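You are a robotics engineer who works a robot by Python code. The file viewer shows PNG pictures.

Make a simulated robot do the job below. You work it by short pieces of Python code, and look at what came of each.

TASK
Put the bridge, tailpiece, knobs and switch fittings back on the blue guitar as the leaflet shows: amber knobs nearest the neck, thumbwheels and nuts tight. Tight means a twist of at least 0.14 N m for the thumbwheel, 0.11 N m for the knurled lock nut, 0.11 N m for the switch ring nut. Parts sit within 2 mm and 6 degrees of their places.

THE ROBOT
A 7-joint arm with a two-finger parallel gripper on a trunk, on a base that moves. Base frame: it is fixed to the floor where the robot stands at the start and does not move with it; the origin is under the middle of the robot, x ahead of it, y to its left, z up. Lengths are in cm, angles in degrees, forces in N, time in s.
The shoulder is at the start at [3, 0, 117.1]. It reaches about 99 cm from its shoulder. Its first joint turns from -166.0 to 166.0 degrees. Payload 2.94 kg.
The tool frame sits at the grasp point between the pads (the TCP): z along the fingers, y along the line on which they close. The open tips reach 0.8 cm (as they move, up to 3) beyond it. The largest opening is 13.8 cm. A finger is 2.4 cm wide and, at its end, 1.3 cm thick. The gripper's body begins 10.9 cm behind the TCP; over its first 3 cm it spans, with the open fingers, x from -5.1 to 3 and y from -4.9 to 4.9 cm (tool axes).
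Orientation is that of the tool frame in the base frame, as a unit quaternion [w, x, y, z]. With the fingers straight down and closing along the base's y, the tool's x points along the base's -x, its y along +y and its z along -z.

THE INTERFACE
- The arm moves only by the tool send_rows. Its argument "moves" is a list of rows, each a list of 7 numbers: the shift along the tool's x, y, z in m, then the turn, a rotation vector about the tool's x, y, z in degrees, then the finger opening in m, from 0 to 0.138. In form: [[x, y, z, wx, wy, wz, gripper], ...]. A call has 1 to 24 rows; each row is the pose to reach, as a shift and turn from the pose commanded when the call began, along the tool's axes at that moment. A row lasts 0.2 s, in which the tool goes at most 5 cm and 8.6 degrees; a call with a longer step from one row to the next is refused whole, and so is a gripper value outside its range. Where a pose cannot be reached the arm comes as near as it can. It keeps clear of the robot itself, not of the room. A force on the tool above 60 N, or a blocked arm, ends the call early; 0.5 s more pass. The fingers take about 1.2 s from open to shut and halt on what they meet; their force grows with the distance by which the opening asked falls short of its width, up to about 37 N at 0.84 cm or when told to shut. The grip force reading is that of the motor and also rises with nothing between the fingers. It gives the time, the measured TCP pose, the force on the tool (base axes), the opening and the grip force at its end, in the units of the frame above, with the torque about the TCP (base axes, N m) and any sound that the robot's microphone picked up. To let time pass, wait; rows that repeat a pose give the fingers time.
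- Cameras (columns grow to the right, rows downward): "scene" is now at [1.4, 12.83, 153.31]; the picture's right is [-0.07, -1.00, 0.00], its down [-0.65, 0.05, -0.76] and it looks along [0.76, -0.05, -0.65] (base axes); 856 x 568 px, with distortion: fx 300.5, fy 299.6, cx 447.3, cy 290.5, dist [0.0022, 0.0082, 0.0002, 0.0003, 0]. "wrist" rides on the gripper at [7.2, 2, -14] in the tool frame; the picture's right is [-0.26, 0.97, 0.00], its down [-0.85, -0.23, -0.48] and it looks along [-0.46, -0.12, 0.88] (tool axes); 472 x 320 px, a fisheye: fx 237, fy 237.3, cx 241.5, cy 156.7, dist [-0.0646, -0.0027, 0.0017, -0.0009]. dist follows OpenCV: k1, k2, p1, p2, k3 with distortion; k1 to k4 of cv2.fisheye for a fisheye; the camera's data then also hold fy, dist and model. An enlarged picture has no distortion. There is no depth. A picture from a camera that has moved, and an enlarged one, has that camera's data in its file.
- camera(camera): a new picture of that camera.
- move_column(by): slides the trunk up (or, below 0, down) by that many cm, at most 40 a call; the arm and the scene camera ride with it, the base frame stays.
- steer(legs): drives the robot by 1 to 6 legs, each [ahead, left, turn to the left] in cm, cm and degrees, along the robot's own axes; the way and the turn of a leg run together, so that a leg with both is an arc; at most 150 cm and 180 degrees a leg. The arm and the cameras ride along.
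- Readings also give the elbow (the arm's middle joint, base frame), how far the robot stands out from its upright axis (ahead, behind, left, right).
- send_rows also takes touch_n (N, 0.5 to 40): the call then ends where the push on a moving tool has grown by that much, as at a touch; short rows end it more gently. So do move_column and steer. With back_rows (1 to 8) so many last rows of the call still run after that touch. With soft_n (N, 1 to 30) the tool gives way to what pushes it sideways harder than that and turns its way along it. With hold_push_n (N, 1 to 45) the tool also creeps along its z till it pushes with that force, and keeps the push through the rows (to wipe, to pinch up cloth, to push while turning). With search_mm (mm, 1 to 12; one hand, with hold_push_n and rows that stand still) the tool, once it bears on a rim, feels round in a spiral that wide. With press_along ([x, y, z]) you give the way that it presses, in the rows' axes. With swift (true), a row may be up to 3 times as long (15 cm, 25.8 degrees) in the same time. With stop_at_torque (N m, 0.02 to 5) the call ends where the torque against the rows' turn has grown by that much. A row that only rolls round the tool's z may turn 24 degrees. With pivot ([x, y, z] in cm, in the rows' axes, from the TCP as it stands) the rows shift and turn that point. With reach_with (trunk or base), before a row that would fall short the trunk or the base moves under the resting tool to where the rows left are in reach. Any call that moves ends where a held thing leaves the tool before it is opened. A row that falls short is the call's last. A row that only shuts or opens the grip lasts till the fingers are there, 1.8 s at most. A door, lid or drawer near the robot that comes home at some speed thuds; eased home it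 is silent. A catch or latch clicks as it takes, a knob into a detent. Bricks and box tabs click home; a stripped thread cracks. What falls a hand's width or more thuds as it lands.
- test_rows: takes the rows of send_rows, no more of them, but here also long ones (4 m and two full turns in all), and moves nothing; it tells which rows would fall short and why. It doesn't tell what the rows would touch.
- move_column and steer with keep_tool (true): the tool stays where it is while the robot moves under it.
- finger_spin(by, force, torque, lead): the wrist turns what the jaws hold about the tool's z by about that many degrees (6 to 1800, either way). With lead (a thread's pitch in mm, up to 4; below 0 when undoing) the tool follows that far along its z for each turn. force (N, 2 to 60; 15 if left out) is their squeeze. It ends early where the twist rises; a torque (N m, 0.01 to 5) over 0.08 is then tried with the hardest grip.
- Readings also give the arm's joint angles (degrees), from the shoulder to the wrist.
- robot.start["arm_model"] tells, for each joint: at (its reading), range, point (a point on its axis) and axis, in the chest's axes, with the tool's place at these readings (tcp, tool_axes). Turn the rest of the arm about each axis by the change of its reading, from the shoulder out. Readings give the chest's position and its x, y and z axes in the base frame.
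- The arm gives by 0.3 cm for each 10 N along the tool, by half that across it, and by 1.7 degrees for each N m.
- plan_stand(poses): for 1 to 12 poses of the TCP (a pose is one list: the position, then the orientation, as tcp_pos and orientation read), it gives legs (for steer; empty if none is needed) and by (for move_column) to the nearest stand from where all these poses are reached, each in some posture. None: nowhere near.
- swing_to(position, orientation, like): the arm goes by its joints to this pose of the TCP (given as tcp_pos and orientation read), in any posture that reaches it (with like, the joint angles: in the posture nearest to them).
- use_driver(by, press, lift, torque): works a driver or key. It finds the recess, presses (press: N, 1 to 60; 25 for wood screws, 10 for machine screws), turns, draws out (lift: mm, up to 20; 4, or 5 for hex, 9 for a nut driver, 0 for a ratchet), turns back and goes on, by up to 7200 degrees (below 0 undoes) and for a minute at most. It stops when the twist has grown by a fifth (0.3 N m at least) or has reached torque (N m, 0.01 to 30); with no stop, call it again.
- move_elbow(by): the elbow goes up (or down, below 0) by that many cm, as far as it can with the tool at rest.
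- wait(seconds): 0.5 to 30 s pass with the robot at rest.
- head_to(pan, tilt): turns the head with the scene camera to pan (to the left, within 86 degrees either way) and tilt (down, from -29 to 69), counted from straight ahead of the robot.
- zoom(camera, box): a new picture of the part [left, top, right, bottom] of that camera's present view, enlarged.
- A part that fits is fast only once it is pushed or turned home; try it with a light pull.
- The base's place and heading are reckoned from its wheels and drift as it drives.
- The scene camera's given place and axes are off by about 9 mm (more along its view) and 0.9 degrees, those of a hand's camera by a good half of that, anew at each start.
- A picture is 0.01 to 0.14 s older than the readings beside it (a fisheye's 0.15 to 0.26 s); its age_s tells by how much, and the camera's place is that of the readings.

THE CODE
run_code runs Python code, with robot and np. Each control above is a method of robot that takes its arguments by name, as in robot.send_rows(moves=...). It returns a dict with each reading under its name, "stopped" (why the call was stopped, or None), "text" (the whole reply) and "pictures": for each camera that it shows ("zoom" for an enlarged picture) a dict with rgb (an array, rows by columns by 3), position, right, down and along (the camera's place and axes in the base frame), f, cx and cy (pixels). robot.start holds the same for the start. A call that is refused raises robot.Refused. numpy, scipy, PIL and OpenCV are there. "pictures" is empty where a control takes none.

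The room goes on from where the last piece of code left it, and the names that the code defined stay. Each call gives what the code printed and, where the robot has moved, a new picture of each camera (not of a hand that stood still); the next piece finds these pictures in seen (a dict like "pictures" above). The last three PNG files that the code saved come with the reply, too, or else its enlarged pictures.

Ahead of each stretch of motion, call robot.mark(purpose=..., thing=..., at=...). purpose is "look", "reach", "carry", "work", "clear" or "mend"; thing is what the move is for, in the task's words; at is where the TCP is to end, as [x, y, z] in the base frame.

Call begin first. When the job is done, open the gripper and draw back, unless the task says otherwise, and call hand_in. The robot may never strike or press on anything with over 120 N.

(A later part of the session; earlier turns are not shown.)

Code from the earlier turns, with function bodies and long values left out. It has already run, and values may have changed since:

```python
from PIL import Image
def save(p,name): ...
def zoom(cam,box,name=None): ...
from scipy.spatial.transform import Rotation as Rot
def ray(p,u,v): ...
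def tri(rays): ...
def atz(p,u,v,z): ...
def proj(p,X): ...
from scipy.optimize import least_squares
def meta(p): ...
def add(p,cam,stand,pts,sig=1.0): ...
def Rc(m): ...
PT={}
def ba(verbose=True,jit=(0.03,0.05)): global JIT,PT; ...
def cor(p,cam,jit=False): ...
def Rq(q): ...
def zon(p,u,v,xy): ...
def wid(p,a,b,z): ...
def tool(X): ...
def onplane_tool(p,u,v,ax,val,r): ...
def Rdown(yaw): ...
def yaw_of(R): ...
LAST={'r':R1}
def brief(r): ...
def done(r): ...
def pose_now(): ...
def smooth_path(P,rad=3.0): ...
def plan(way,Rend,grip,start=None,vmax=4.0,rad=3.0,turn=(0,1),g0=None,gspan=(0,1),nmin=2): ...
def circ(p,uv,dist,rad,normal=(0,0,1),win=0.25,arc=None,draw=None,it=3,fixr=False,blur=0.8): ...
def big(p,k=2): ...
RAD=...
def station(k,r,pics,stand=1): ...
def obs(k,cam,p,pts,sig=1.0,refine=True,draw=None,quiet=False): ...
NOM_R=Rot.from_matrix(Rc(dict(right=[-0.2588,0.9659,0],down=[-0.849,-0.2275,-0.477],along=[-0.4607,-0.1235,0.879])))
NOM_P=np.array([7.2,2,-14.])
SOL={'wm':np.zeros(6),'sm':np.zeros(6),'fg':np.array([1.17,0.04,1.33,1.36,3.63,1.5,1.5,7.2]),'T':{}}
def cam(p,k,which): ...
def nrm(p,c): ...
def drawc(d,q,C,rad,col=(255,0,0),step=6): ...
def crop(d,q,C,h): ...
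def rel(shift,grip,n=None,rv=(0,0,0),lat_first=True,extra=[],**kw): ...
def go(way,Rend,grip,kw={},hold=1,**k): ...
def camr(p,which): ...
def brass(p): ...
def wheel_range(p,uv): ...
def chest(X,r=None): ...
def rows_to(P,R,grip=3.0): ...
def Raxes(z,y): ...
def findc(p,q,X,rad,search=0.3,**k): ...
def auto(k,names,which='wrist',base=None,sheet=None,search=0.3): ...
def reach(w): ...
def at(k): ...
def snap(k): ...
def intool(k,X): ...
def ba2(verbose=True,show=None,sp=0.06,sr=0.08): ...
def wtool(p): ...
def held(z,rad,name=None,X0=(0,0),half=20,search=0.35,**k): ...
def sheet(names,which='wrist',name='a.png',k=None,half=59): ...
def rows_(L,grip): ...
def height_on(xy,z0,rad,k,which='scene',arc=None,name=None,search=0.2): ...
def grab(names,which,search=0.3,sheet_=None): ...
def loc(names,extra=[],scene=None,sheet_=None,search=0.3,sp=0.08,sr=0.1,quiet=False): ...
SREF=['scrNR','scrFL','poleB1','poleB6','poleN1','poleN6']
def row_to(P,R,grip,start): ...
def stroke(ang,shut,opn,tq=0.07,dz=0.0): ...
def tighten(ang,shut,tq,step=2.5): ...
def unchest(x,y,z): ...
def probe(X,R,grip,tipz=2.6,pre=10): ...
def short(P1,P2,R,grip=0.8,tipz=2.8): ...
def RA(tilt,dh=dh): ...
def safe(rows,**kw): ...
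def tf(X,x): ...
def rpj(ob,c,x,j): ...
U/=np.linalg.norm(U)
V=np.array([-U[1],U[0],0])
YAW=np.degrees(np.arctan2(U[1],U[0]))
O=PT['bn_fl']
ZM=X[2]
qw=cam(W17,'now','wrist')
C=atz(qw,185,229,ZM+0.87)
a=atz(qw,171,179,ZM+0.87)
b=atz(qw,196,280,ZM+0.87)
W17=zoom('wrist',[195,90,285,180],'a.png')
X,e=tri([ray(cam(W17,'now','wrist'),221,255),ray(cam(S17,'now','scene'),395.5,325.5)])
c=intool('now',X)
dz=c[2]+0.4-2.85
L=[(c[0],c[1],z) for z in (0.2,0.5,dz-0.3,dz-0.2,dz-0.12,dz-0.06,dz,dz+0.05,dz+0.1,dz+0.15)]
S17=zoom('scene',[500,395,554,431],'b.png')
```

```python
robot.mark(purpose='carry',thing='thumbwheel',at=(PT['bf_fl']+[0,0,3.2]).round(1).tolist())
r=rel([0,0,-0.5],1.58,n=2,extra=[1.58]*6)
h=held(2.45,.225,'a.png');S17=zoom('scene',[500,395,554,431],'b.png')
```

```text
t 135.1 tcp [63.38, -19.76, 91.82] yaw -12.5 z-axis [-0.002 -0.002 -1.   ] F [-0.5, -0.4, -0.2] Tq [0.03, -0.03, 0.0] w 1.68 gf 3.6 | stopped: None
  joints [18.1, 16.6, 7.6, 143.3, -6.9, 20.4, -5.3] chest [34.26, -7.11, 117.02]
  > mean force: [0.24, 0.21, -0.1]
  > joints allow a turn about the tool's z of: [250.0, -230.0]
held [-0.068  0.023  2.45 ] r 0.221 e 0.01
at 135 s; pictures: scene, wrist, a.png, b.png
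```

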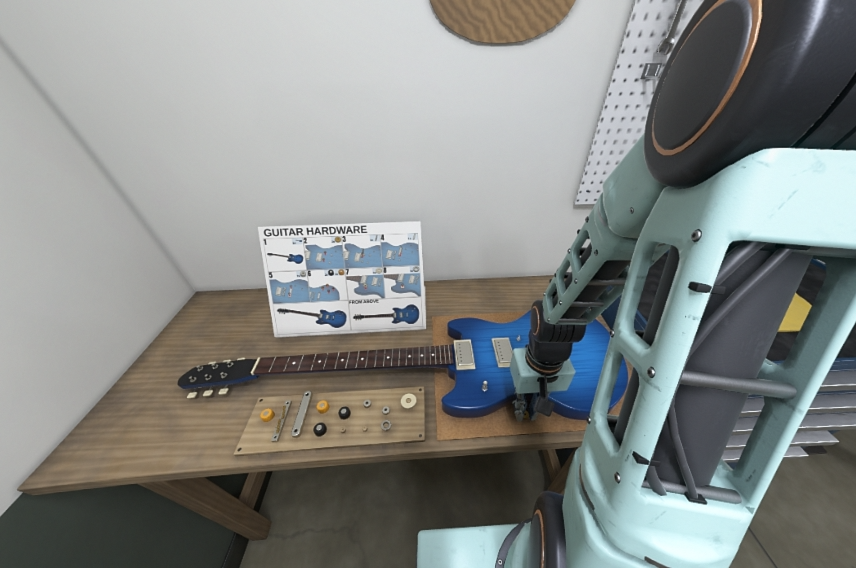

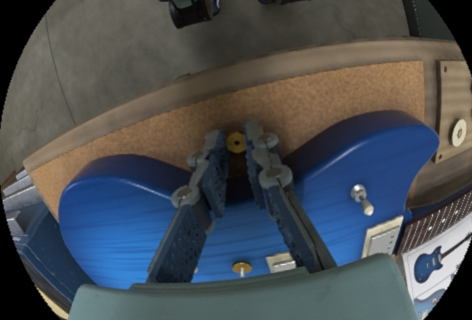

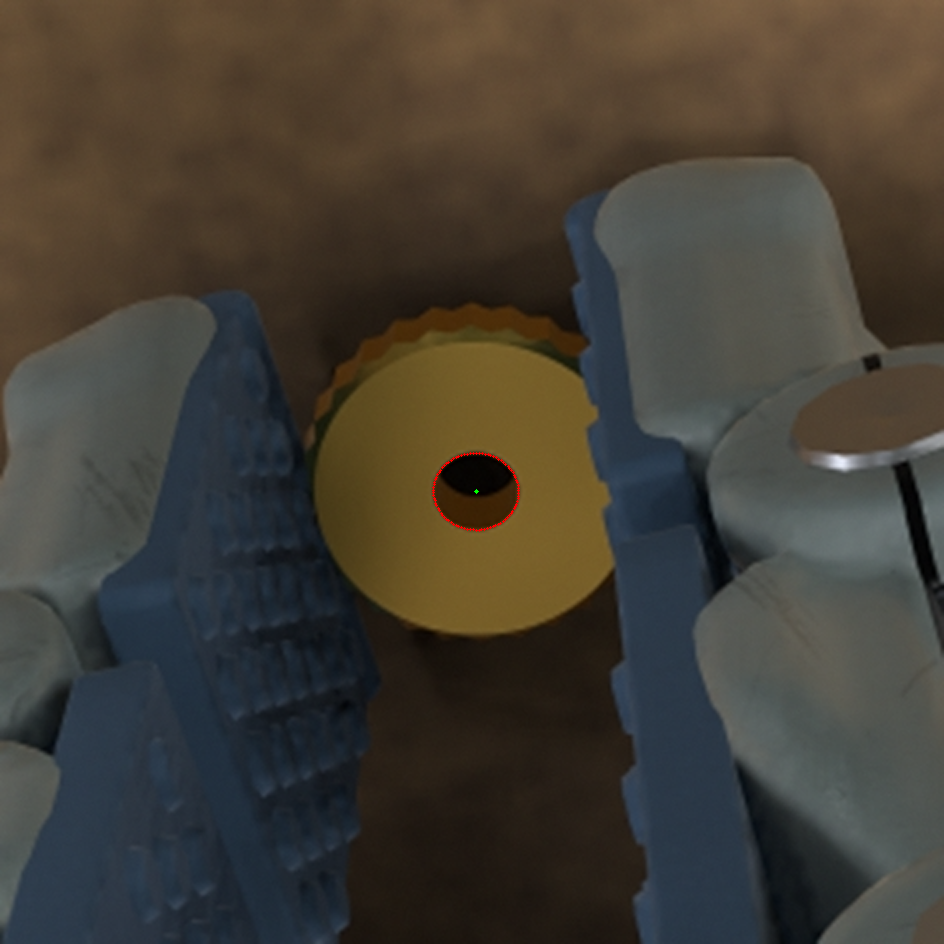

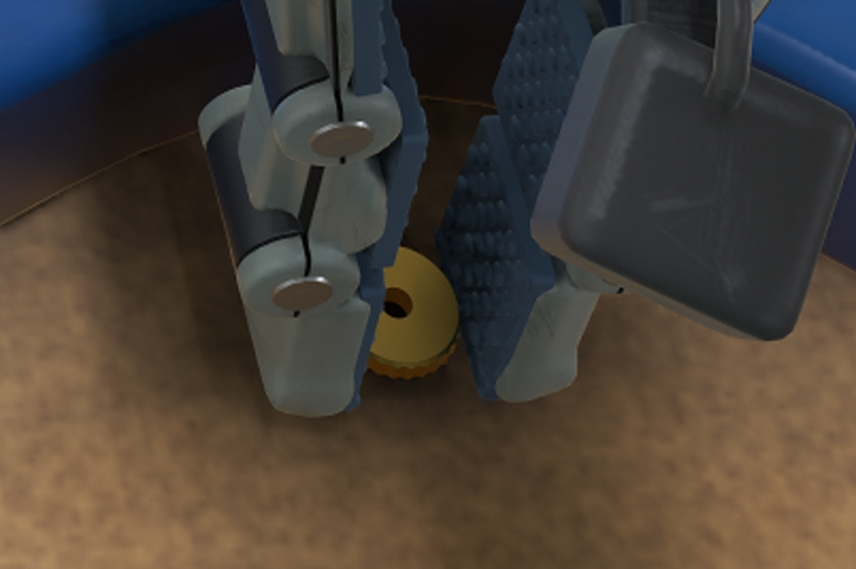

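```python
RAD.update(p1=.19,p2=.19,p3=.19,p4=.19,tn_top=.2,tf_top=.2,sw_top=.19)
st=loc(['plate','scrFR','scrNR','sw_top'])
hw_=np.array([-0.105,0.012,2.53]);RT=Rdown(YAW-45)
tg=PT['bf_fl']+[0,0,1.4+0.5+0.4]-RT.apply(hw_)
rows=plan([[st[0][0],st[0][1],100.3],[tg[0],tg[1],100.3],tg],RT,1.58,start=st,turn=(0.25,0.9),rad=3.5,vmax=3.0).tolist();rows+=[rows[-1]]*3
r=safe(rows)
GALL=['poleB1','poleB6','poleN1','poleN6','p1','p2','p3','p4','tn_top','tf_top','sw_top']
loc(GALL,scene=SREF,sheet_='b.png')
h=held(2.53,.225,'a.png');print(intool('now',PT['bf_fl']+[0,0,1.4]))
```

```text
plate(0.635,0.09) scrFR(0.362,0.35) scrNR(0.361,0.13) sw_top(0.201,0.15)
loc [ 63.335 -19.707  91.775] d [-0.06   0.045 -0.051 -0.006  0.005  0.002] yaw -12.59 z [-0.002 -0.003 -1.   ] res 0.3644578598222492
t 138.6 tcp [80.48, -26.13, 97.79] yaw -57.5 z-axis [-0.001  0.003 -1.   ] F [-0.8, -0.8, -0.7] Tq [0.0, 0.02, 0.02] w 1.68 gf 4.0 | stopped: None
  joints [11.6, 27.6, 2.5, 107.3, -1.6, 45.2, 35.8] chest [34.26, -7.11, 117.02]
  > mean force: [-0.04, 0.13, 0.08]
  > joints allow a turn about the tool's z of: [190.0, -260.0]
poleB1(0.196,0.25) poleB6(0.196,0.25) p1(0.207,0.16) p2(0.196,0.18) p3(0.164,0.55) p4(0.197,0.16) tn_top(0.201,0.11) NO:tf_top(0.177,0.76)
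scrNR(0.360,0.10) scrFL(0.357,0.15) poleB1(0.197,0.18) poleB6(0.196,0.19) poleN1(0.197,0.18) poleN6(0.195,0.17)
loc [ 80.286 -26.025  97.906] d [-0.125  0.075  0.029  0.001 -0.061 -0.089] yaw -57.64 z [ 0.     0.002 -1.   ] res 10.829065679308187
held [-0.102  0.012  2.53 ] r 0.223 e 0.12
[-0.07   0.023  3.519]
at 139 s; pictures: scene, wrist, b.png, a.png
```

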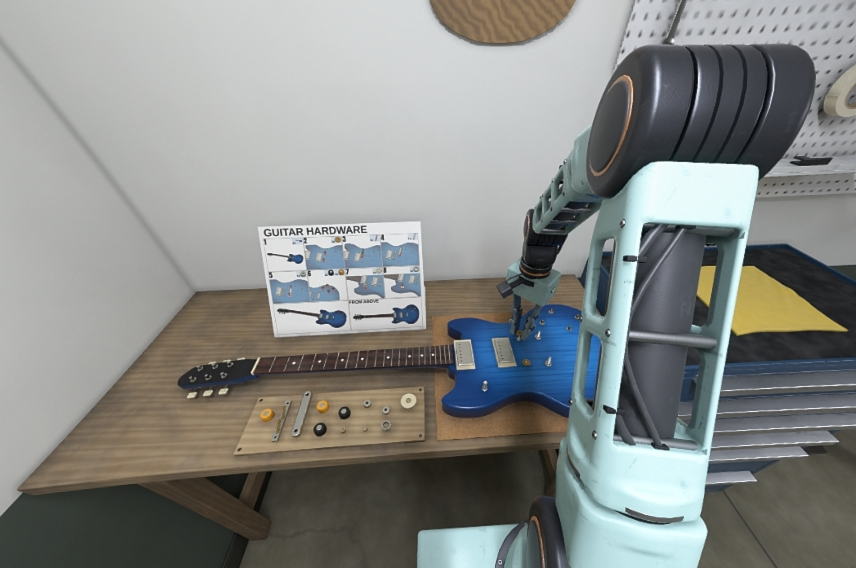

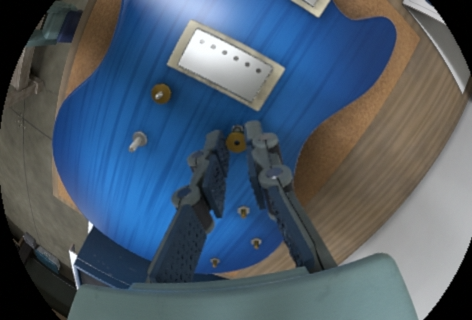

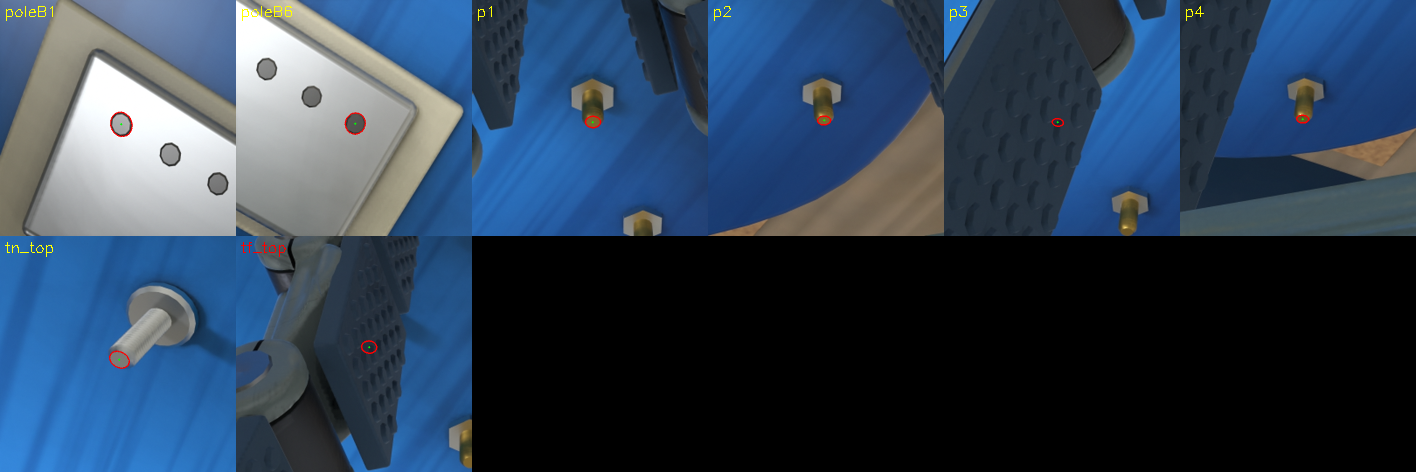

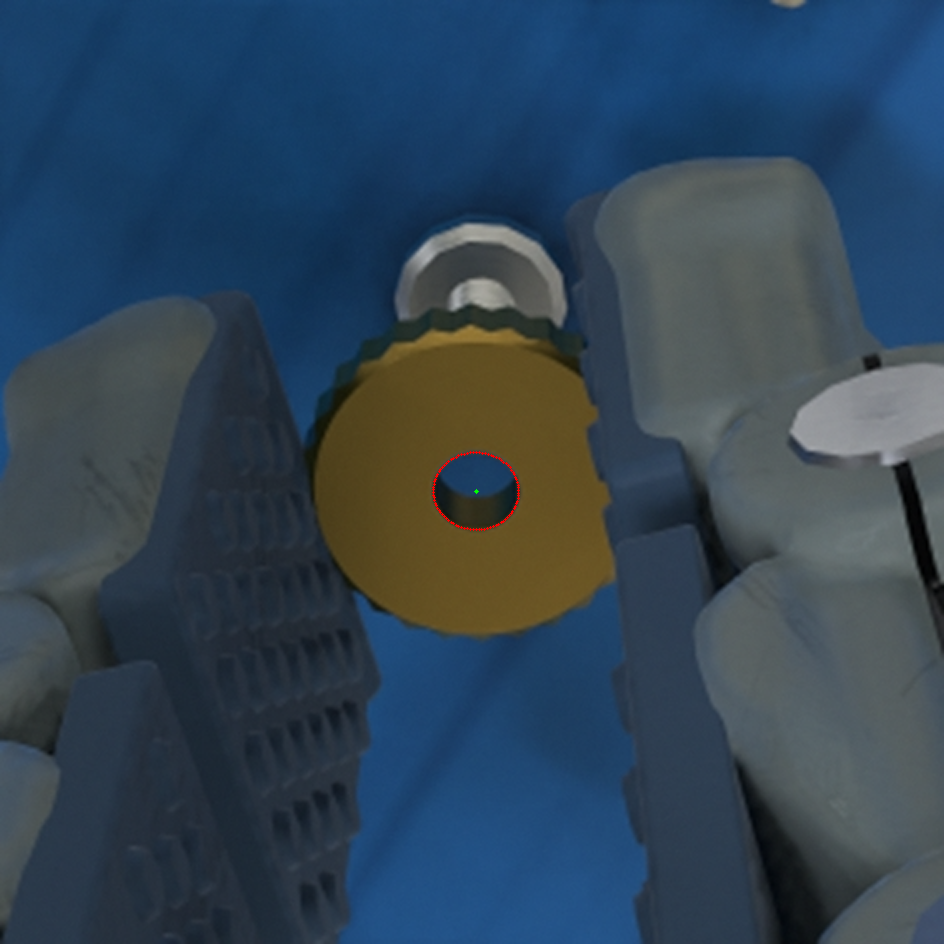

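```python
def loc(names,extra=[],scene=None,sheet_=None,search=0.3,sp=0.08,sr=0.1,quiet=False):
    r=LAST['r'];w=robot.camera(camera='wrist')['pictures']['wrist'];s_=robot.camera(camera='scene')['pictures']['scene']
    Rm=Rot.concatenate([Rot.from_matrix(Rc(w))*NOM_R.inv(),Rq(r['orientation'])]).mean();Pm=(np.array(r['tcp_pos'])+np.array(w['position'])-Rm.apply(NOM_P))/2
    ob=grab(names,'wrist',search,sheet_)+list(extra);MR=NOM_R*Rot.from_rotvec(SOL['wm'][3:],degrees=True);MP=NOM_P+SOL['wm'][:3]
    def rp(ob,cR,cP):
        if not ob: return np.zeros(0)
        q=cR.inv().apply(np.array([PT[o[3]] for o in ob])-cP)
        return ((np.array([o[2][0] for o in ob])[:,None]*q[:,:2]/q[:,2:]-np.array([[o[4]-o[2][1],o[5]-o[2][2]] for o in ob]))/np.array([o[6] for o in ob])[:,None]).ravel()
    def fit(ob,fn,sg):
        while True:
            s=least_squares(lambda x:np.r_[rp(ob,*fn(x)),x/sg],np.zeros(6),loss='soft_l1',f_scale=1.5)
            e=np.linalg.norm(s.fun[:-6].reshape(-1,2),axis=1)
            if not ob or e.max()<2.5: return s.x,ob,(e.max() if ob else 0)
            print('  drop',ob[e.argmax()][3],round(e.max(),1));ob=[o for i,o in enumerate(ob) if i!=e.argmax()]
    def fw(x): R=Rot.from_rotvec(x[3:],degrees=True)*Rm;return R*MR,Pm+x[:3]+R.apply(MP)
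    x,ob,em=fit(ob,fw,np.array([sp]*3+[sr]*3));T=dict(R=Rot.from_rotvec(x[3:],degrees=True)*Rm,p=Pm+x[:3])
    c=camr(s_,'scene');sR=Rot.from_matrix(Rc(c));sP=c['position']
    if scene:
        fs=lambda y:(Rot.from_rotvec(y[3:],degrees=True)*sR,sP+y[:3])
        y,_,_=fit(grab(scene,'scene',search),fs,0.05);sR,sP=fs(y)
    T.update(sR=sR.as_matrix(),sP=sP,n=len(ob));SOL['T']['now']=T
    print('loc',T['p'],'d',x,'yaw %.2f'%yaw_of(T['R']),'z',T['R'].apply([0,0,1]),'n',len(ob),'res %.1f'%em)
    return T['p'],T['R']
loc(['poleB1','poleB6','p1','p2','p4','tn_top'],scene=SREF)
c=intool('now',PT['bf_fl']+[0,0,1.4]);d=c-h;print(c,d)
assert np.abs(d[:2]).max()<0.12
dz=c[2]+1.4-0.36-2.93
L=[(d[0],d[1],z) for z in np.r_[0.15,0.35,np.arange(0.5,dz,0.13),dz]]
r=safe(rows_(L,1.58),touch_n=2.5)
if not r['stopped']:
    robot.mark(purpose='work',thing='thumbwheel',at=r['tcp_pos'])
    r=safe(rows_([(0,0,0)]*3,2.3))
loc(['poleB1','poleB6','p1','p2','p4','tn_top'],scene=SREF);print(intool('now',PT['bf_fl']))
height_on(PT['bf_fl'],93.68,.86,'now','wrist',name='b.png')
S18=zoom('scene',[495,318,549,354],'a.png')
```

```text
poleB1(0.195,0.26) poleB6(0.196,0.25) p1(0.208,0.16) p2(0.196,0.18) p4(0.196,0.14) tn_top(0.201,0.11)
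scrNR(0.360,0.11) scrFL(0.357,0.15) poleB1(0.196,0.18) poleB6(0.196,0.17) poleN1(0.197,0.11) poleN6(0.196,0.17)
loc [ 80.288 -26.022  97.906] d [-0.122  0.078  0.029 -0.051 -0.014 -0.109] yaw -57.66 z [-0.001  0.001 -1.   ] n 6 res 0.7
[-0.07   0.024  3.519] [0.032 0.012 0.989]
t 141.8 tcp [80.31, -26.15, 96.38] yaw -57.5 z-axis [-0.001  0.003 -1.   ] F [0.3, -0.4, 0.2] Tq [-0.02, 0.0, 0.0] w 1.68 gf 3.7 | stopped: stopped in row 12: the force on the tool changed by as much as was asked; the commanded pose now lies on the row's line, as far along as the tool got
  joints [11.4, 29.2, 2.4, 107.9, -1.6, 43.0, 35.9] chest [34.25, -7.11, 117.01]
  > joints allow a turn about the tool's z of: [190.0, -260.0]
  > stopped in row 12: the force on the tool changed by as much as was asked; the commanded pose now lies on the row's line, as far along as the tool got
poleB1(0.195,0.27) poleB6(0.196,0.28) p1(0.220,0.46) p2(0.195,0.18) p4(0.195,0.15) tn_top(0.200,0.12)
scrNR(0.360,0.10) scrFL(0.357,0.14) poleB1(0.195,0.17) poleB6(0.196,0.17) poleN1(0.198,0.17) poleN6(0.195,0.17)
loc [ 80.269 -25.955  96.326] d [-0.084  0.06  -0.013 -0.066 -0.021 -0.077] yaw -57.66 z [ 0.     0.002 -1.   ] n 6 res 1.6
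[-0.137  0.     3.339]
wrist top z (np.float64(93.685), np.float64(0.002)) r 0.850 e 0.14
at 142 s; pictures: scene, wrist, b.png, a.png
```

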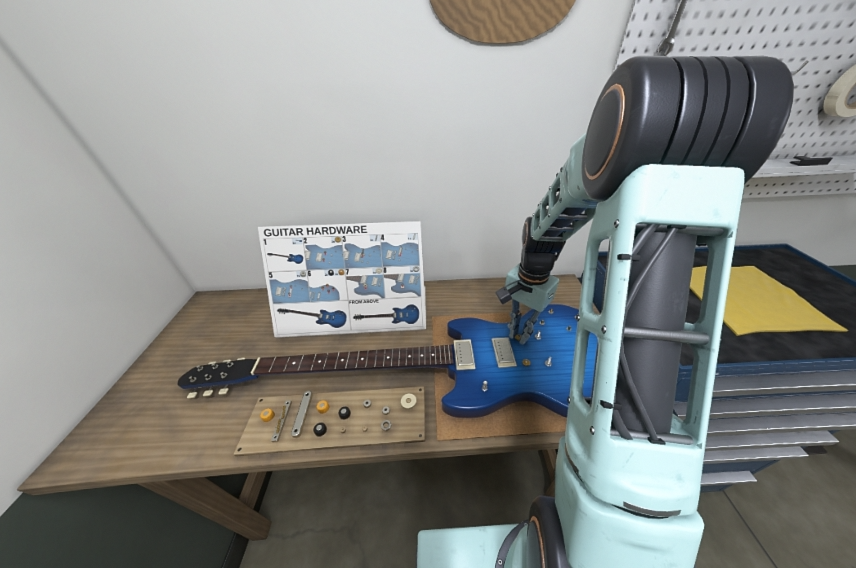

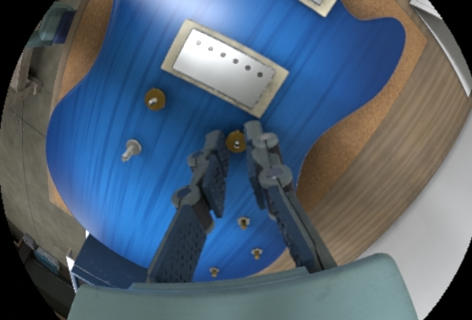

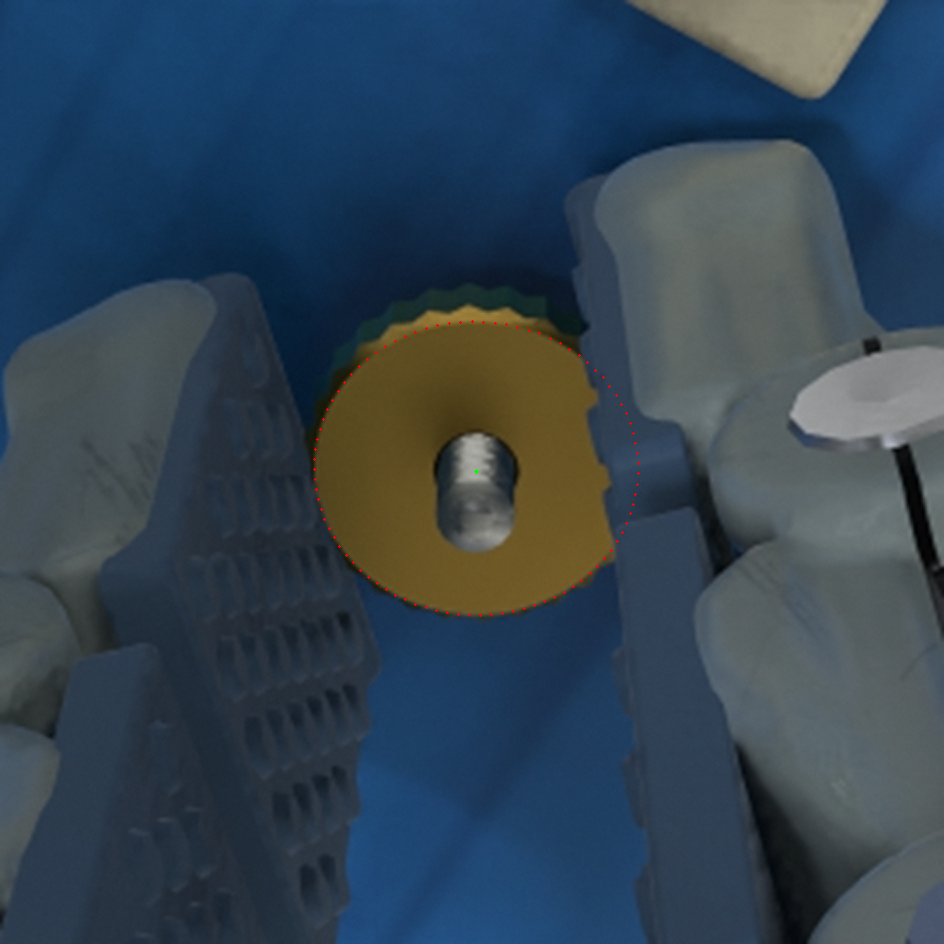

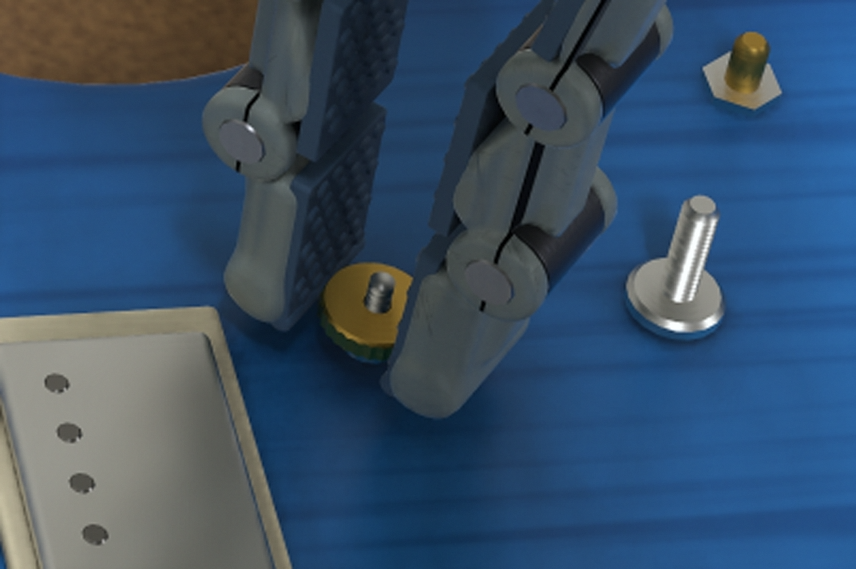

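```python
st=at('now');c=PT['bf_fl']
robot.mark(purpose='work',thing='thumbwheel',at=[round(c[0],1),round(c[1],1),96.1])
r=safe([[0,0,0,0,0,0,0.023],row_to([c[0],c[1],96.14],Rdown(YAW-45),2.3,st)])
r=done(robot.finger_spin(by=1080,force=10,torque=0.2,lead=0.3))
loc(['poleB1','poleB6','p2','p4','tn_top'],scene=SREF);print(intool('now',PT['bf_fl']))
height_on(PT['bf_fl'],93.5,.86,'now','wrist',name='b.png')
```

```text
t 142.8 tcp [80.58, -26.19, 96.18] yaw -57.5 z-axis [-0.001  0.003 -1.   ] F [1.0, -0.5, -0.2] Tq [0.0, 0.02, -0.02] w 2.24 gf 0.2 | stopped: None
  joints [11.5, 29.5, 2.4, 107.7, -1.6, 42.8, 35.8] chest [34.27, -7.12, 117.02]
  > joints allow a turn about the tool's z of: [190.0, -260.0]
t 189.7 tcp [80.48, -26.1, 96.11] yaw -58.2 z-axis [-0.001 -0.002 -1.   ] F [0.1, -0.2, 0.4] Tq [-0.01, 0.0, 0.0] w 2.57 gf 0.1 | stopped: None
  joints [-0.7, 30.2, -12.8, 107.7, 9.3, 43.2, 27.5] chest [34.26, -7.11, 116.99]
  > mean force: [0.0, -0.32, 0.21]
  > fingers rolled: 1080.0
  > strokes: 8
poleB1(0.195,0.16) poleB6(0.196,0.15) p2(0.198,0.17) p4(0.195,0.17) tn_top(0.200,0.12)
scrNR(0.360,0.10) scrFL(0.357,0.15) poleB1(0.195,0.17) poleB6(0.197,0.10) poleN1(0.197,0.14) poleN6(0.198,0.09)
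loc [ 80.356 -26.048  96.016] d [-0.12  -0.001 -0.04   0.009  0.034 -0.018] yaw -58.25 z [-0.002 -0.    -1.   ] n 5 res 0.4
[-0.009 -0.014  3.029]
wrist top z (np.float64(93.466), np.float64(0.002)) r 0.848 e 0.12
at 190 s; pictures: scene, wrist, b.png
```

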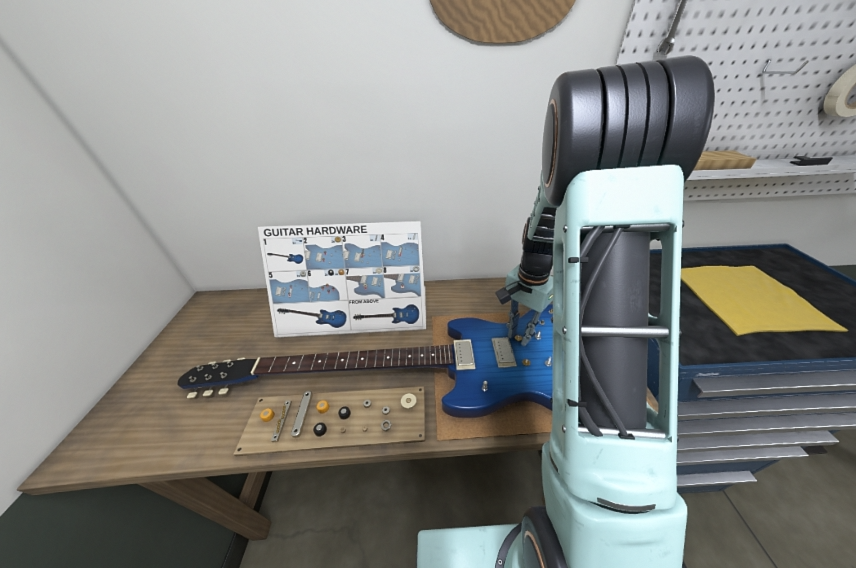

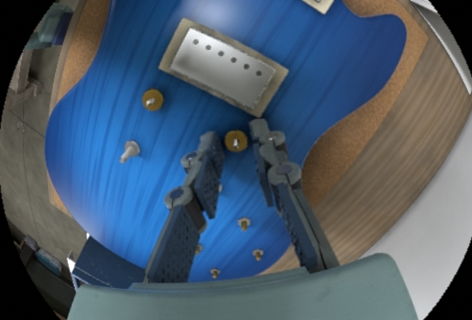

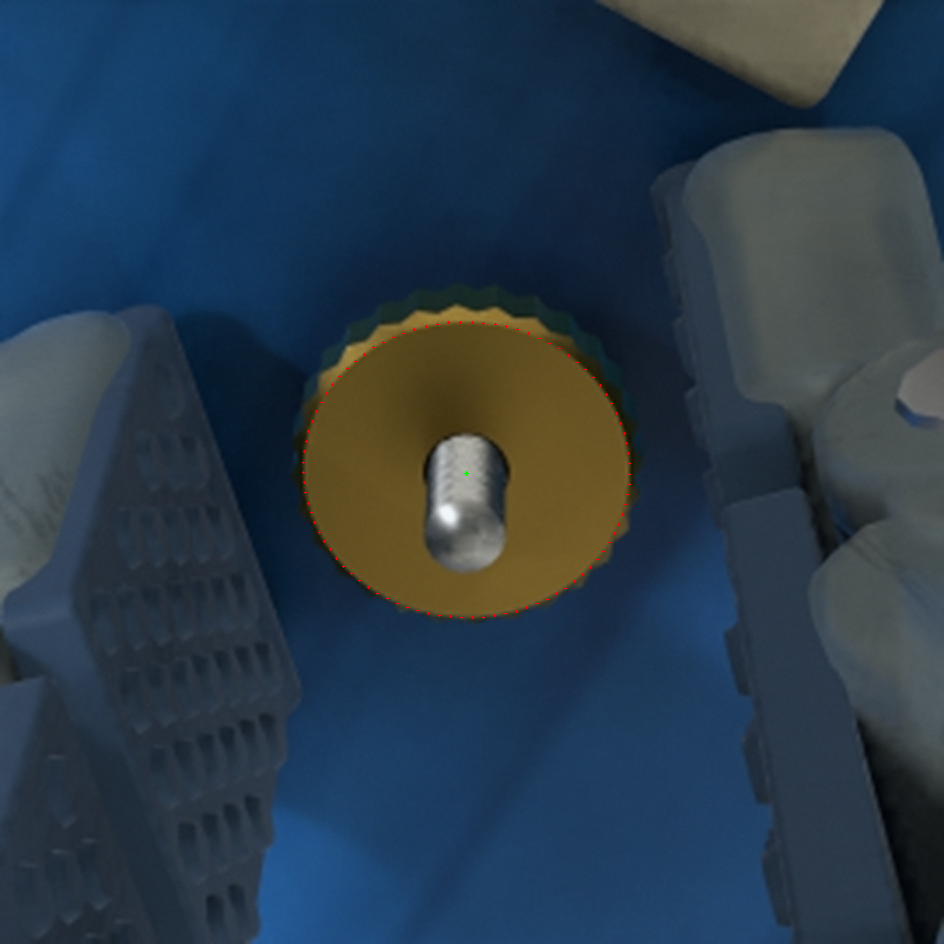

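```python
st=at('now')
rows=[row_to([c[0],c[1],96.02],Rdown(YAW-50),2.05,st),row_to([c[0],c[1],96.0],Rdown(YAW-52),2.05,st),row_to([c[0],c[1],95.82],Rdown(YAW-52),2.05,st)]
r=safe(rows)
for i in range(7):
    r=stroke(76,1.4,2.05)
    if r['stopped']: break
print(i)
```

```text
t 190.6 tcp [80.42, -26.21, 95.87] yaw -64.6 z-axis [-0.002  0.001 -1.   ] F [0.1, 0.2, 0.7] Tq [-0.01, -0.03, 0.02] w 2.08 gf 0.0 | stopped: None
  joints [-1.7, 30.5, -14.2, 107.7, 10.5, 43.1, 32.9] chest [34.27, -7.11, 116.99]
  > joints allow a turn about the tool's z of: [180.0, -260.0]
t 193.3 tcp [80.45, -26.2, 95.9] yaw -64.4 z-axis [-0.002 -0.003 -1.   ] F [0.4, 0.0, 0.1] Tq [-0.02, 0.01, 0.01] w 2.05 gf 0.0 | stopped: None
  joints [-1.8, 30.5, -14.1, 107.7, 10.2, 43.1, 33.1] chest [34.26, -7.11, 116.99]
  > joints allow a turn about the tool's z of: [180.0, -260.0]
t 196.0 tcp [80.44, -26.26, 95.85] yaw -64.3 z-axis [ 0.  0. -1.] F [0.2, -0.1, -0.2] Tq [0.0, -0.05, 0.02] w 2.05 gf 0.1 | stopped: None
  joints [-1.3, 30.5, -13.7, 107.7, 10.2, 43.0, 32.7] chest [34.27, -7.09, 116.99]
  > joints allow a turn about the tool's z of: [180.0, -260.0]
t 198.7 tcp [80.46, -26.18, 95.97] yaw -64.3 z-axis [ 0.001  0.002 -1.   ] F [0.3, 0.3, -0.4] Tq [0.02, 0.02, -0.01] w 2.05 gf 0.0 | stopped: None
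  joints [-1.1, 30.4, -13.6, 107.6, 10.2, 43.2, 32.8] chest [34.26, -7.13, 116.99]
  > joints allow a turn about the tool's z of: [180.0, -260.0]
t 201.4 tcp [80.5, -26.15, 95.92] yaw -64.4 z-axis [ 0.001  0.002 -1.   ] F [-0.9, -0.4, 0.0] Tq [0.03, -0.03, 0.01] w 2.11 gf 0.0 | stopped: None
  joints [-1.0, 30.4, -13.4, 107.7, 10.2, 43.0, 33.1] chest [34.26, -7.13, 116.99]
  > joints allow a turn about the tool's z of: [180.0, -260.0]
t 203.2 tcp [80.56, -26.09, 95.74] yaw -127.0 z-axis [-0.003 -0.004 -1.   ] F [0.3, 0.4, 1.6] Tq [-0.02, 0.01, 0.02] w 2.06 gf 0.2 | stopped: stopped in row 6: the torque grew by the amount asked; the commanded pose is now the measured one
  joints [-13.0, 32.7, -28.4, 107.9, 21.2, 44.6, 86.8] chest [34.27, -7.1, 116.99]
  > joints allow a turn about the tool's z of: [120.0, -320.0]
  > stopped in row 6: the torque grew by the amount asked; the commanded pose is now the measured one
4
at 203 s; pictures: scene, wrist
```

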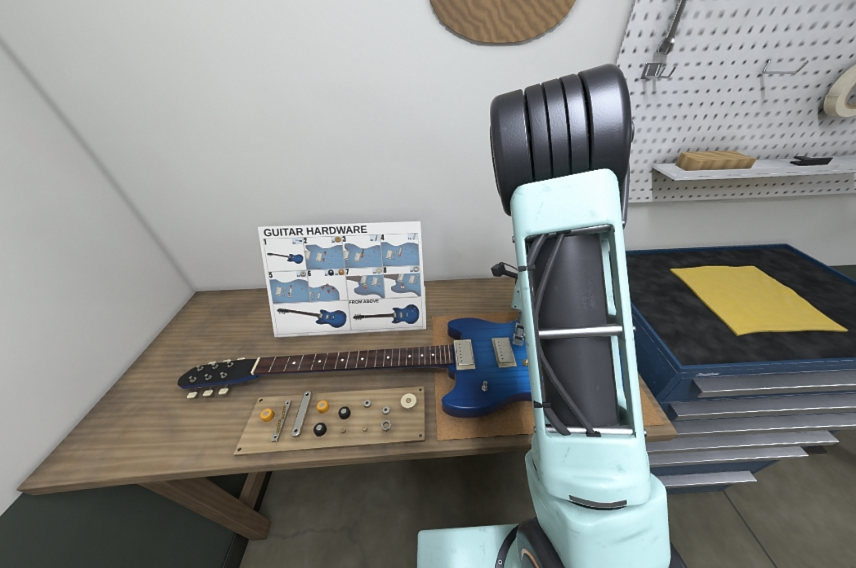

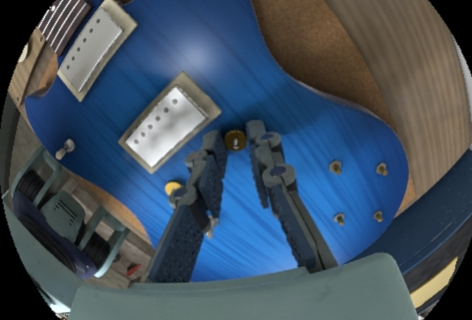

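```python
st=loc(['poleB1','poleB6','poleN6','p1','p2','p3','p4'],search=0.5,sp=0.15,sr=0.5)
print(intool('now',PT['bf_fl']))
height_on(PT['bf_fl'],93.4,.86,'now','wrist')
st=(st[0],Rq(LAST['r']['orientation']))
y0=yaw_of(st[1]);y1=YAW-66
rows=[row_to([c[0],c[1],95.86],Rdown(y0+(y1-y0)*f),2.05,st) for f in np.linspace(0,1,8)[1:]]
r=safe(rows)
r=tighten(55,0.9,0.19)
```

```text
poleB1(0.195,0.24) poleB6(0.195,0.27) poleN6(0.196,0.22) p1(0.219,0.35) p2(0.198,0.12) p3(0.201,0.20) p4(0.197,0.17)
loc [ 80.351 -26.112  95.872] d [-0.189 -0.108  0.107  0.043  0.082 -0.211] yaw -127.38 z [-0.003 -0.002 -1.   ] n 7 res 1.4
[ 0.042 -0.033  2.885]
wrist top z (np.float64(93.411), np.float64(0.006)) r 0.853 e 0.25
t 205.0 tcp [80.46, -26.18, 95.79] yaw -78.4 z-axis [-0.002  0.001 -1.   ] F [-0.1, 0.0, 0.9] Tq [-0.02, -0.02, 0.0] w 2.06 gf 0.0 | stopped: None
  joints [-3.8, 30.7, -16.7, 107.9, 12.5, 43.2, 45.2] chest [34.26, -7.12, 116.99]
  > joints allow a turn about the tool's z of: [170.0, -280.0]
t 208.5 tcp [80.38, -26.08, 95.96] yaw -89.0 z-axis [ 0.006  0.003 -1.   ] F [-0.2, 0.4, -0.8] Tq [0.04, 0.0, -0.02] w 1.7 gf 28.7 | stopped: stopped in row 6: the torque grew by the amount asked; the commanded pose is now the measured one
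  joints [-5.7, 30.8, -19.1, 108.2, 14.5, 43.0, 54.0] chest [34.26, -7.11, 116.99]
  > joints allow a turn about the tool's z of: [160.0, -290.0]
  > stopped in row 6: the torque grew by the amount asked; the commanded pose is now the measured one
at 209 s; pictures: scene, wrist, 724_zoom.png, 725_zoom.png, 727_zoom.png
```

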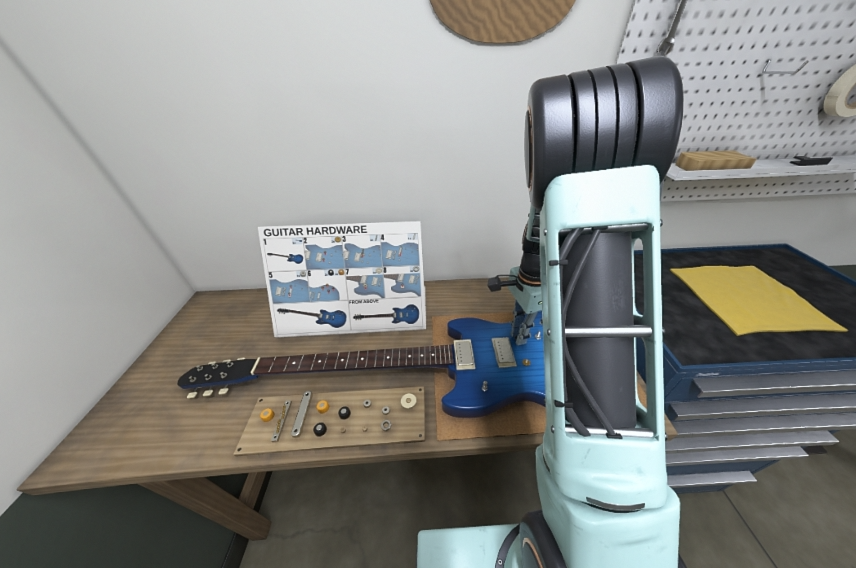

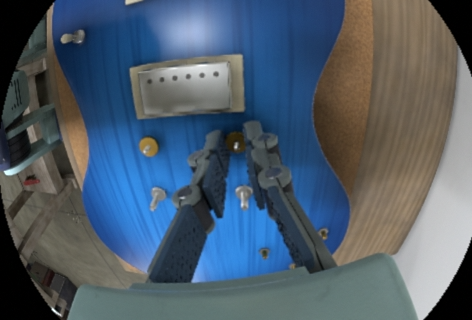

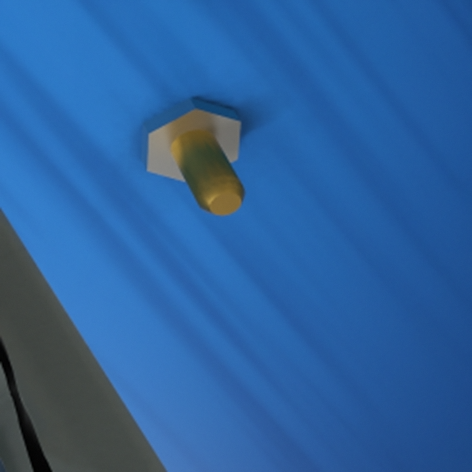

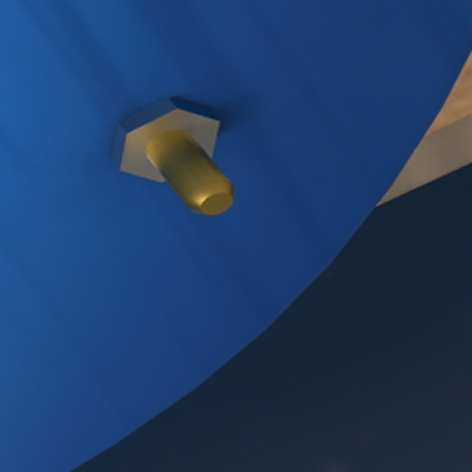

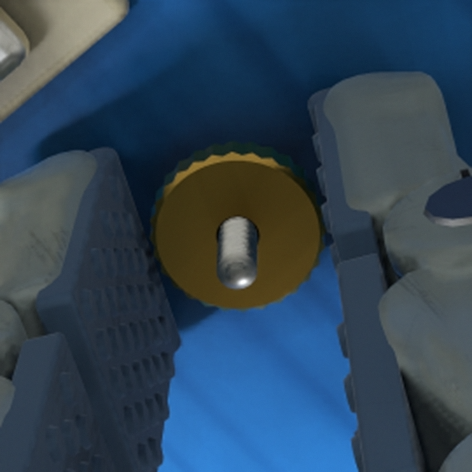

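```python
def prove(shut,a=1.8):
    return done(robot.send_rows(moves=[[0,0,0,0,0,x,shut/100] for x in (a/2,a,a,a)]))
r=prove(0.9)
loc(['poleB1','poleB6','sw_top','p3','tn_top','tf_top']);height_on(PT['bf_fl'],93.4,.85,'now','wrist',name='a.png');height_on(PT['bn_fl'],93.4,.85,'now','wrist')
```

```text
t 209.4 tcp [80.38, -26.08, 95.96] yaw -90.4 z-axis [ 0.006  0.003 -1.   ] F [0.0, -0.7, -1.6] Tq [0.01, 0.01, 0.17] w 1.7 gf 28.5 | stopped: None
  joints [-6.0, 30.9, -19.5, 108.2, 14.7, 43.2, 55.3] chest [34.25, -7.11, 116.99]
  > mean force: [-0.26, -0.05, 0.14]
  > joints allow a turn about the tool's z of: [150.0, -290.0]
NO:poleB1(0.165,0.45) poleB6(0.195,0.15) sw_top(0.200,0.08) p3(0.193,0.17) tn_top(0.199,0.11) tf_top(0.198,0.12)
loc [ 80.335 -25.976  95.903] d [-0.097  0.004  0.029 -0.041 -0.004  0.058] yaw -90.44 z [ 0.005  0.002 -1.   ] n 5 res 0.8
wrist top z (np.float64(93.407), np.float64(0.005)) r 0.851 e 0.26
wrist top z (np.float64(93.407), np.float64(0.003)) r 0.850 e 0.12
at 209 s; pictures: scene, wrist, a.png
```

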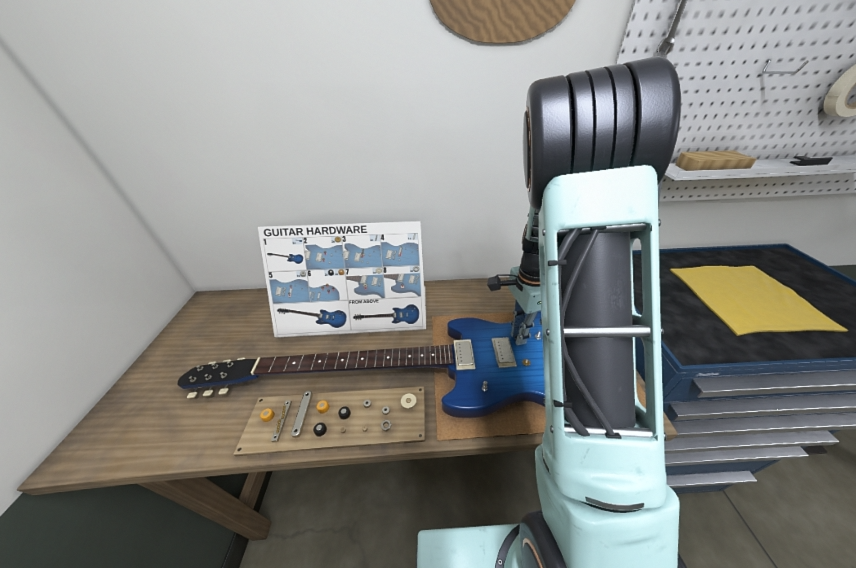

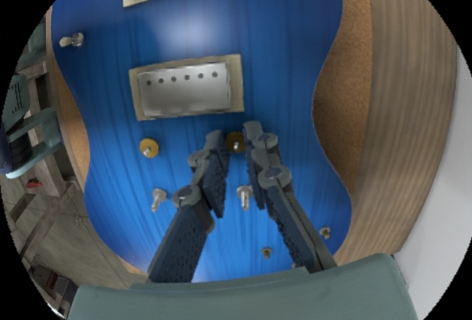

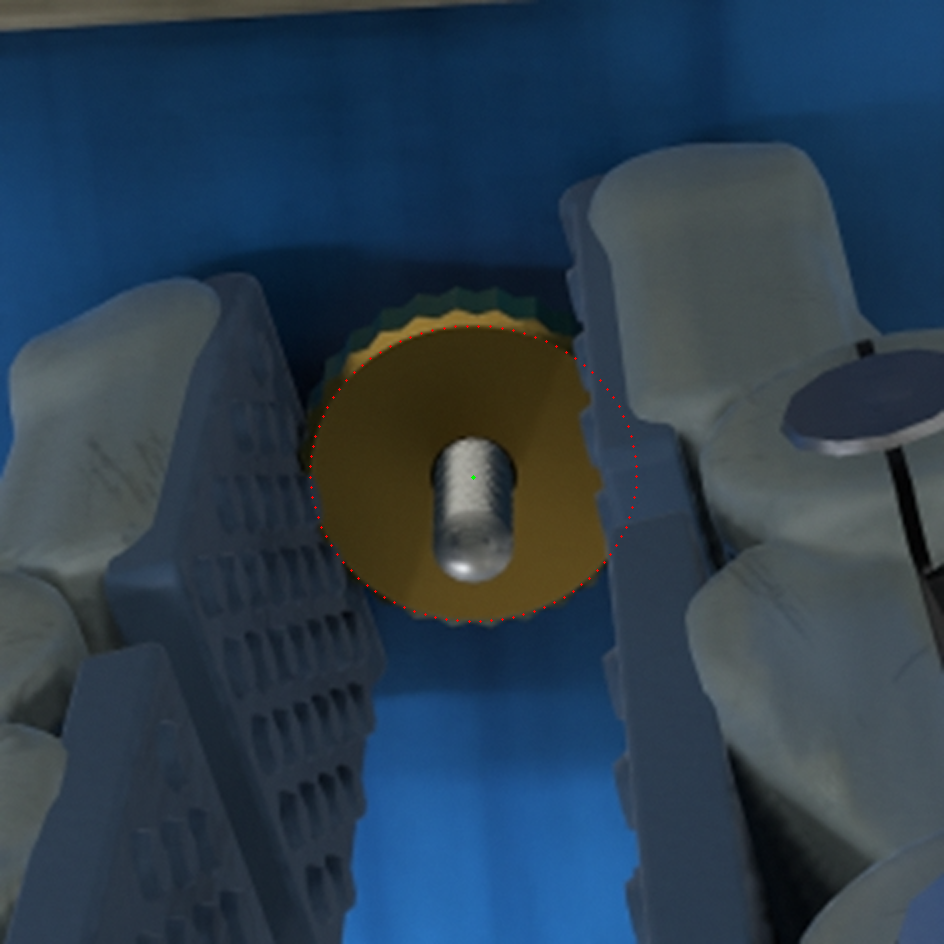

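```python
r=done(robot.send_rows(moves=[[0,0,0,0,0,x,0.009] for x in (1.5,3,3)]))
```

```text
t 210.1 tcp [80.39, -26.08, 95.96] yaw -93.1 z-axis [ 0.006 -0.    -1.   ] F [0.2, -0.4, 0.3] Tq [-0.02, 0.02, 0.21] w 1.7 gf 28.8 | stopped: None
  joints [-6.5, 31.0, -20.1, 108.1, 15.2, 43.3, 57.6] chest [34.26, -7.12, 116.99]
  > joints allow a turn about the tool's z of: [150.0, -290.0]
at 210 s; pictures: scene, wrist
```

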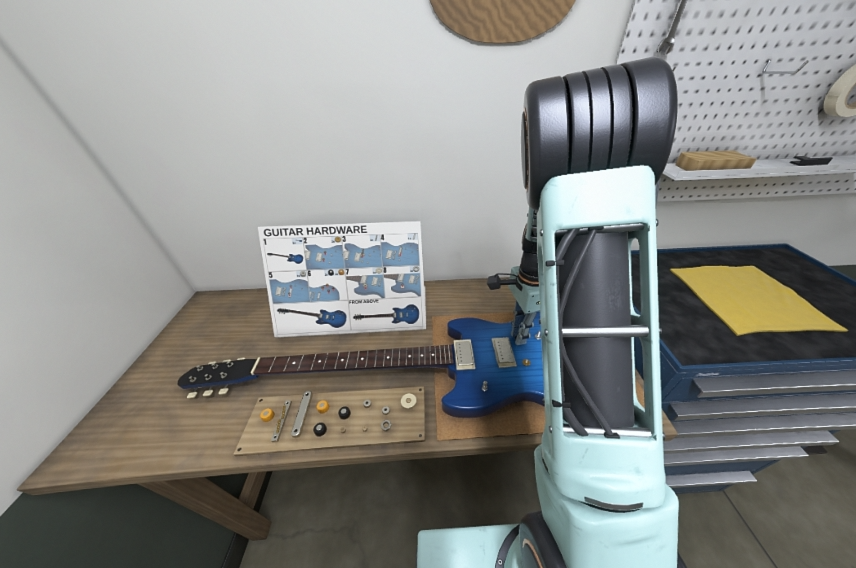

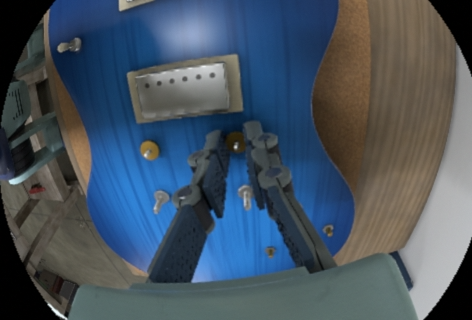

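```python
st=loc(['poleB6','sw_top','p3','tn_top','tf_top']);st=(st[0],Rot.from_euler('z',-0.35,degrees=True)*st[1])
TREF=['scrNR','scrFR','scrFL','ring','plate','lock1','lock2','black1','black2','amber1','amber2','tail_n','tail_f','br_n','br_f']
def travel(st,tg,R,grip,zc=101.0,pre=[],hold=3,turn=(0.12,0.85),rad=4.5,g0=None,gspan=(0.15,0.6)):
    rows=pre+plan([[st[0][0],st[0][1],zc],[tg[0],tg[1],zc],tg],R,grip,start=st,turn=turn,rad=rad,vmax=4.8,g0=g0,gspan=gspan).tolist()
    if len(rows)+hold<=24: return safe(rows+[rows[-1]]*hold)
    r=safe(rows)
    return r if r['stopped'] else done(robot.send_rows(moves=[[0,0,0,0,0,0,grip/100]]))
bc=(PT['br_n']+PT['br_f'])/2;bd=PT['br_f']-PT['br_n'];by=np.degrees(np.arctan2(bd[1],bd[0]));bd/=np.linalg.norm(bd);print(bc,by,YAW,np.linalg.norm(PT['br_f']-PT['br_n']),np.linalg.norm(PT['bf_fl']-PT['bn_fl']))
gb=bc-bd*1.0;ZT=88.92
robot.mark(purpose='clear',thing='thumbwheel',at=LAST['r']['tcp_pos'])
r=done(robot.send_rows(moves=[[0,0,0,0,0,0,0.022]]))
robot.mark(purpose='reach',thing='bridge',at=[round(gb[0],1),round(gb[1],1),91.9])
r=travel(st,np.array([gb[0],gb[1],94.0]),Rdown(by),2.2,zc=100)
loc(TREF,sheet_='b.png');print(intool('now',PT['br_n']),intool('now',PT['br_f']),intool('now',PT['amber2']))
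W19=zoom('wrist',[185,75,315,205]);Image.fromarray(big(W19)).save('a.png')
```

```text
poleB6(0.195,0.28) NO:sw_top(0.192,0.84) p3(0.192,0.18) tn_top(0.199,0.11) tf_top(0.199,0.12)
loc [ 80.337 -25.976  95.896] d [-0.107  0.102 -0.007  0.005  0.01   0.992] yaw -92.18 z [ 0.005  0.002 -1.   ] n 4 res 0.7
[77.183 30.784 89.725] -12.653970879830776 -12.608240936800241 7.371911697774544 7.379003946349916
t 210.7 tcp [80.39, -26.07, 95.96] yaw -93.6 z-axis [ 0.003 -0.    -1.   ] F [0.2, 0.6, 0.0] Tq [0.04, 0.04, -0.01] w 2.18 gf 0.1 | stopped: None
  joints [-6.6, 31.0, -20.2, 108.1, 15.3, 43.3, 58.0] chest [34.26, -7.11, 116.99]
  > mean force: [0.21, 0.13, -0.18]
  > joints allow a turn about the tool's z of: [150.0, -290.0]
t 215.6 tcp [77.43, 30.98, 93.96] yaw -13.8 z-axis [ 0.004 -0.002 -1.   ] F [0.4, -0.2, -0.1] Tq [0.04, 0.02, 0.0] w 2.18 gf 0.0 | stopped: None
  joints [-54.2, 42.8, 4.8, 87.6, -4.4, 49.7, 60.9] chest [34.26, -7.11, 116.99]
  > mean force: [-0.23, 0.07, 0.03]
  > joints allow a turn about the tool's z of: [150.0, -270.0]
scrNR(0.363,0.24) scrFR(0.364,0.34) scrFL(0.357,0.21) ring(0.633,0.08) plate(0.632,0.13) lock1(0.333,0.08) lock2(0.333,0.08) black1(0.549,0.10) black2(0.546,0.23) amber1(0.546,0.23) NO:amber2(0.547,0.68) tail_n(0.343,0.25) NO:tail_f(0.308,0.65) br_n(0.275,0.41) br_f(0.253,0.35)
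loc [77.368 30.936 93.967] d [-0.004 -0.041 -0.021 -0.019 -0.025 -0.04 ] yaw -13.94 z [ 0.002 -0.001 -1.   ] n 13 res 1.3
[ 3.839 -0.271  4.232] [-3.531 -0.106  4.25 ] [-1.068  3.331  3.665]
at 216 s; pictures: scene, wrist, b.png, a.png
```

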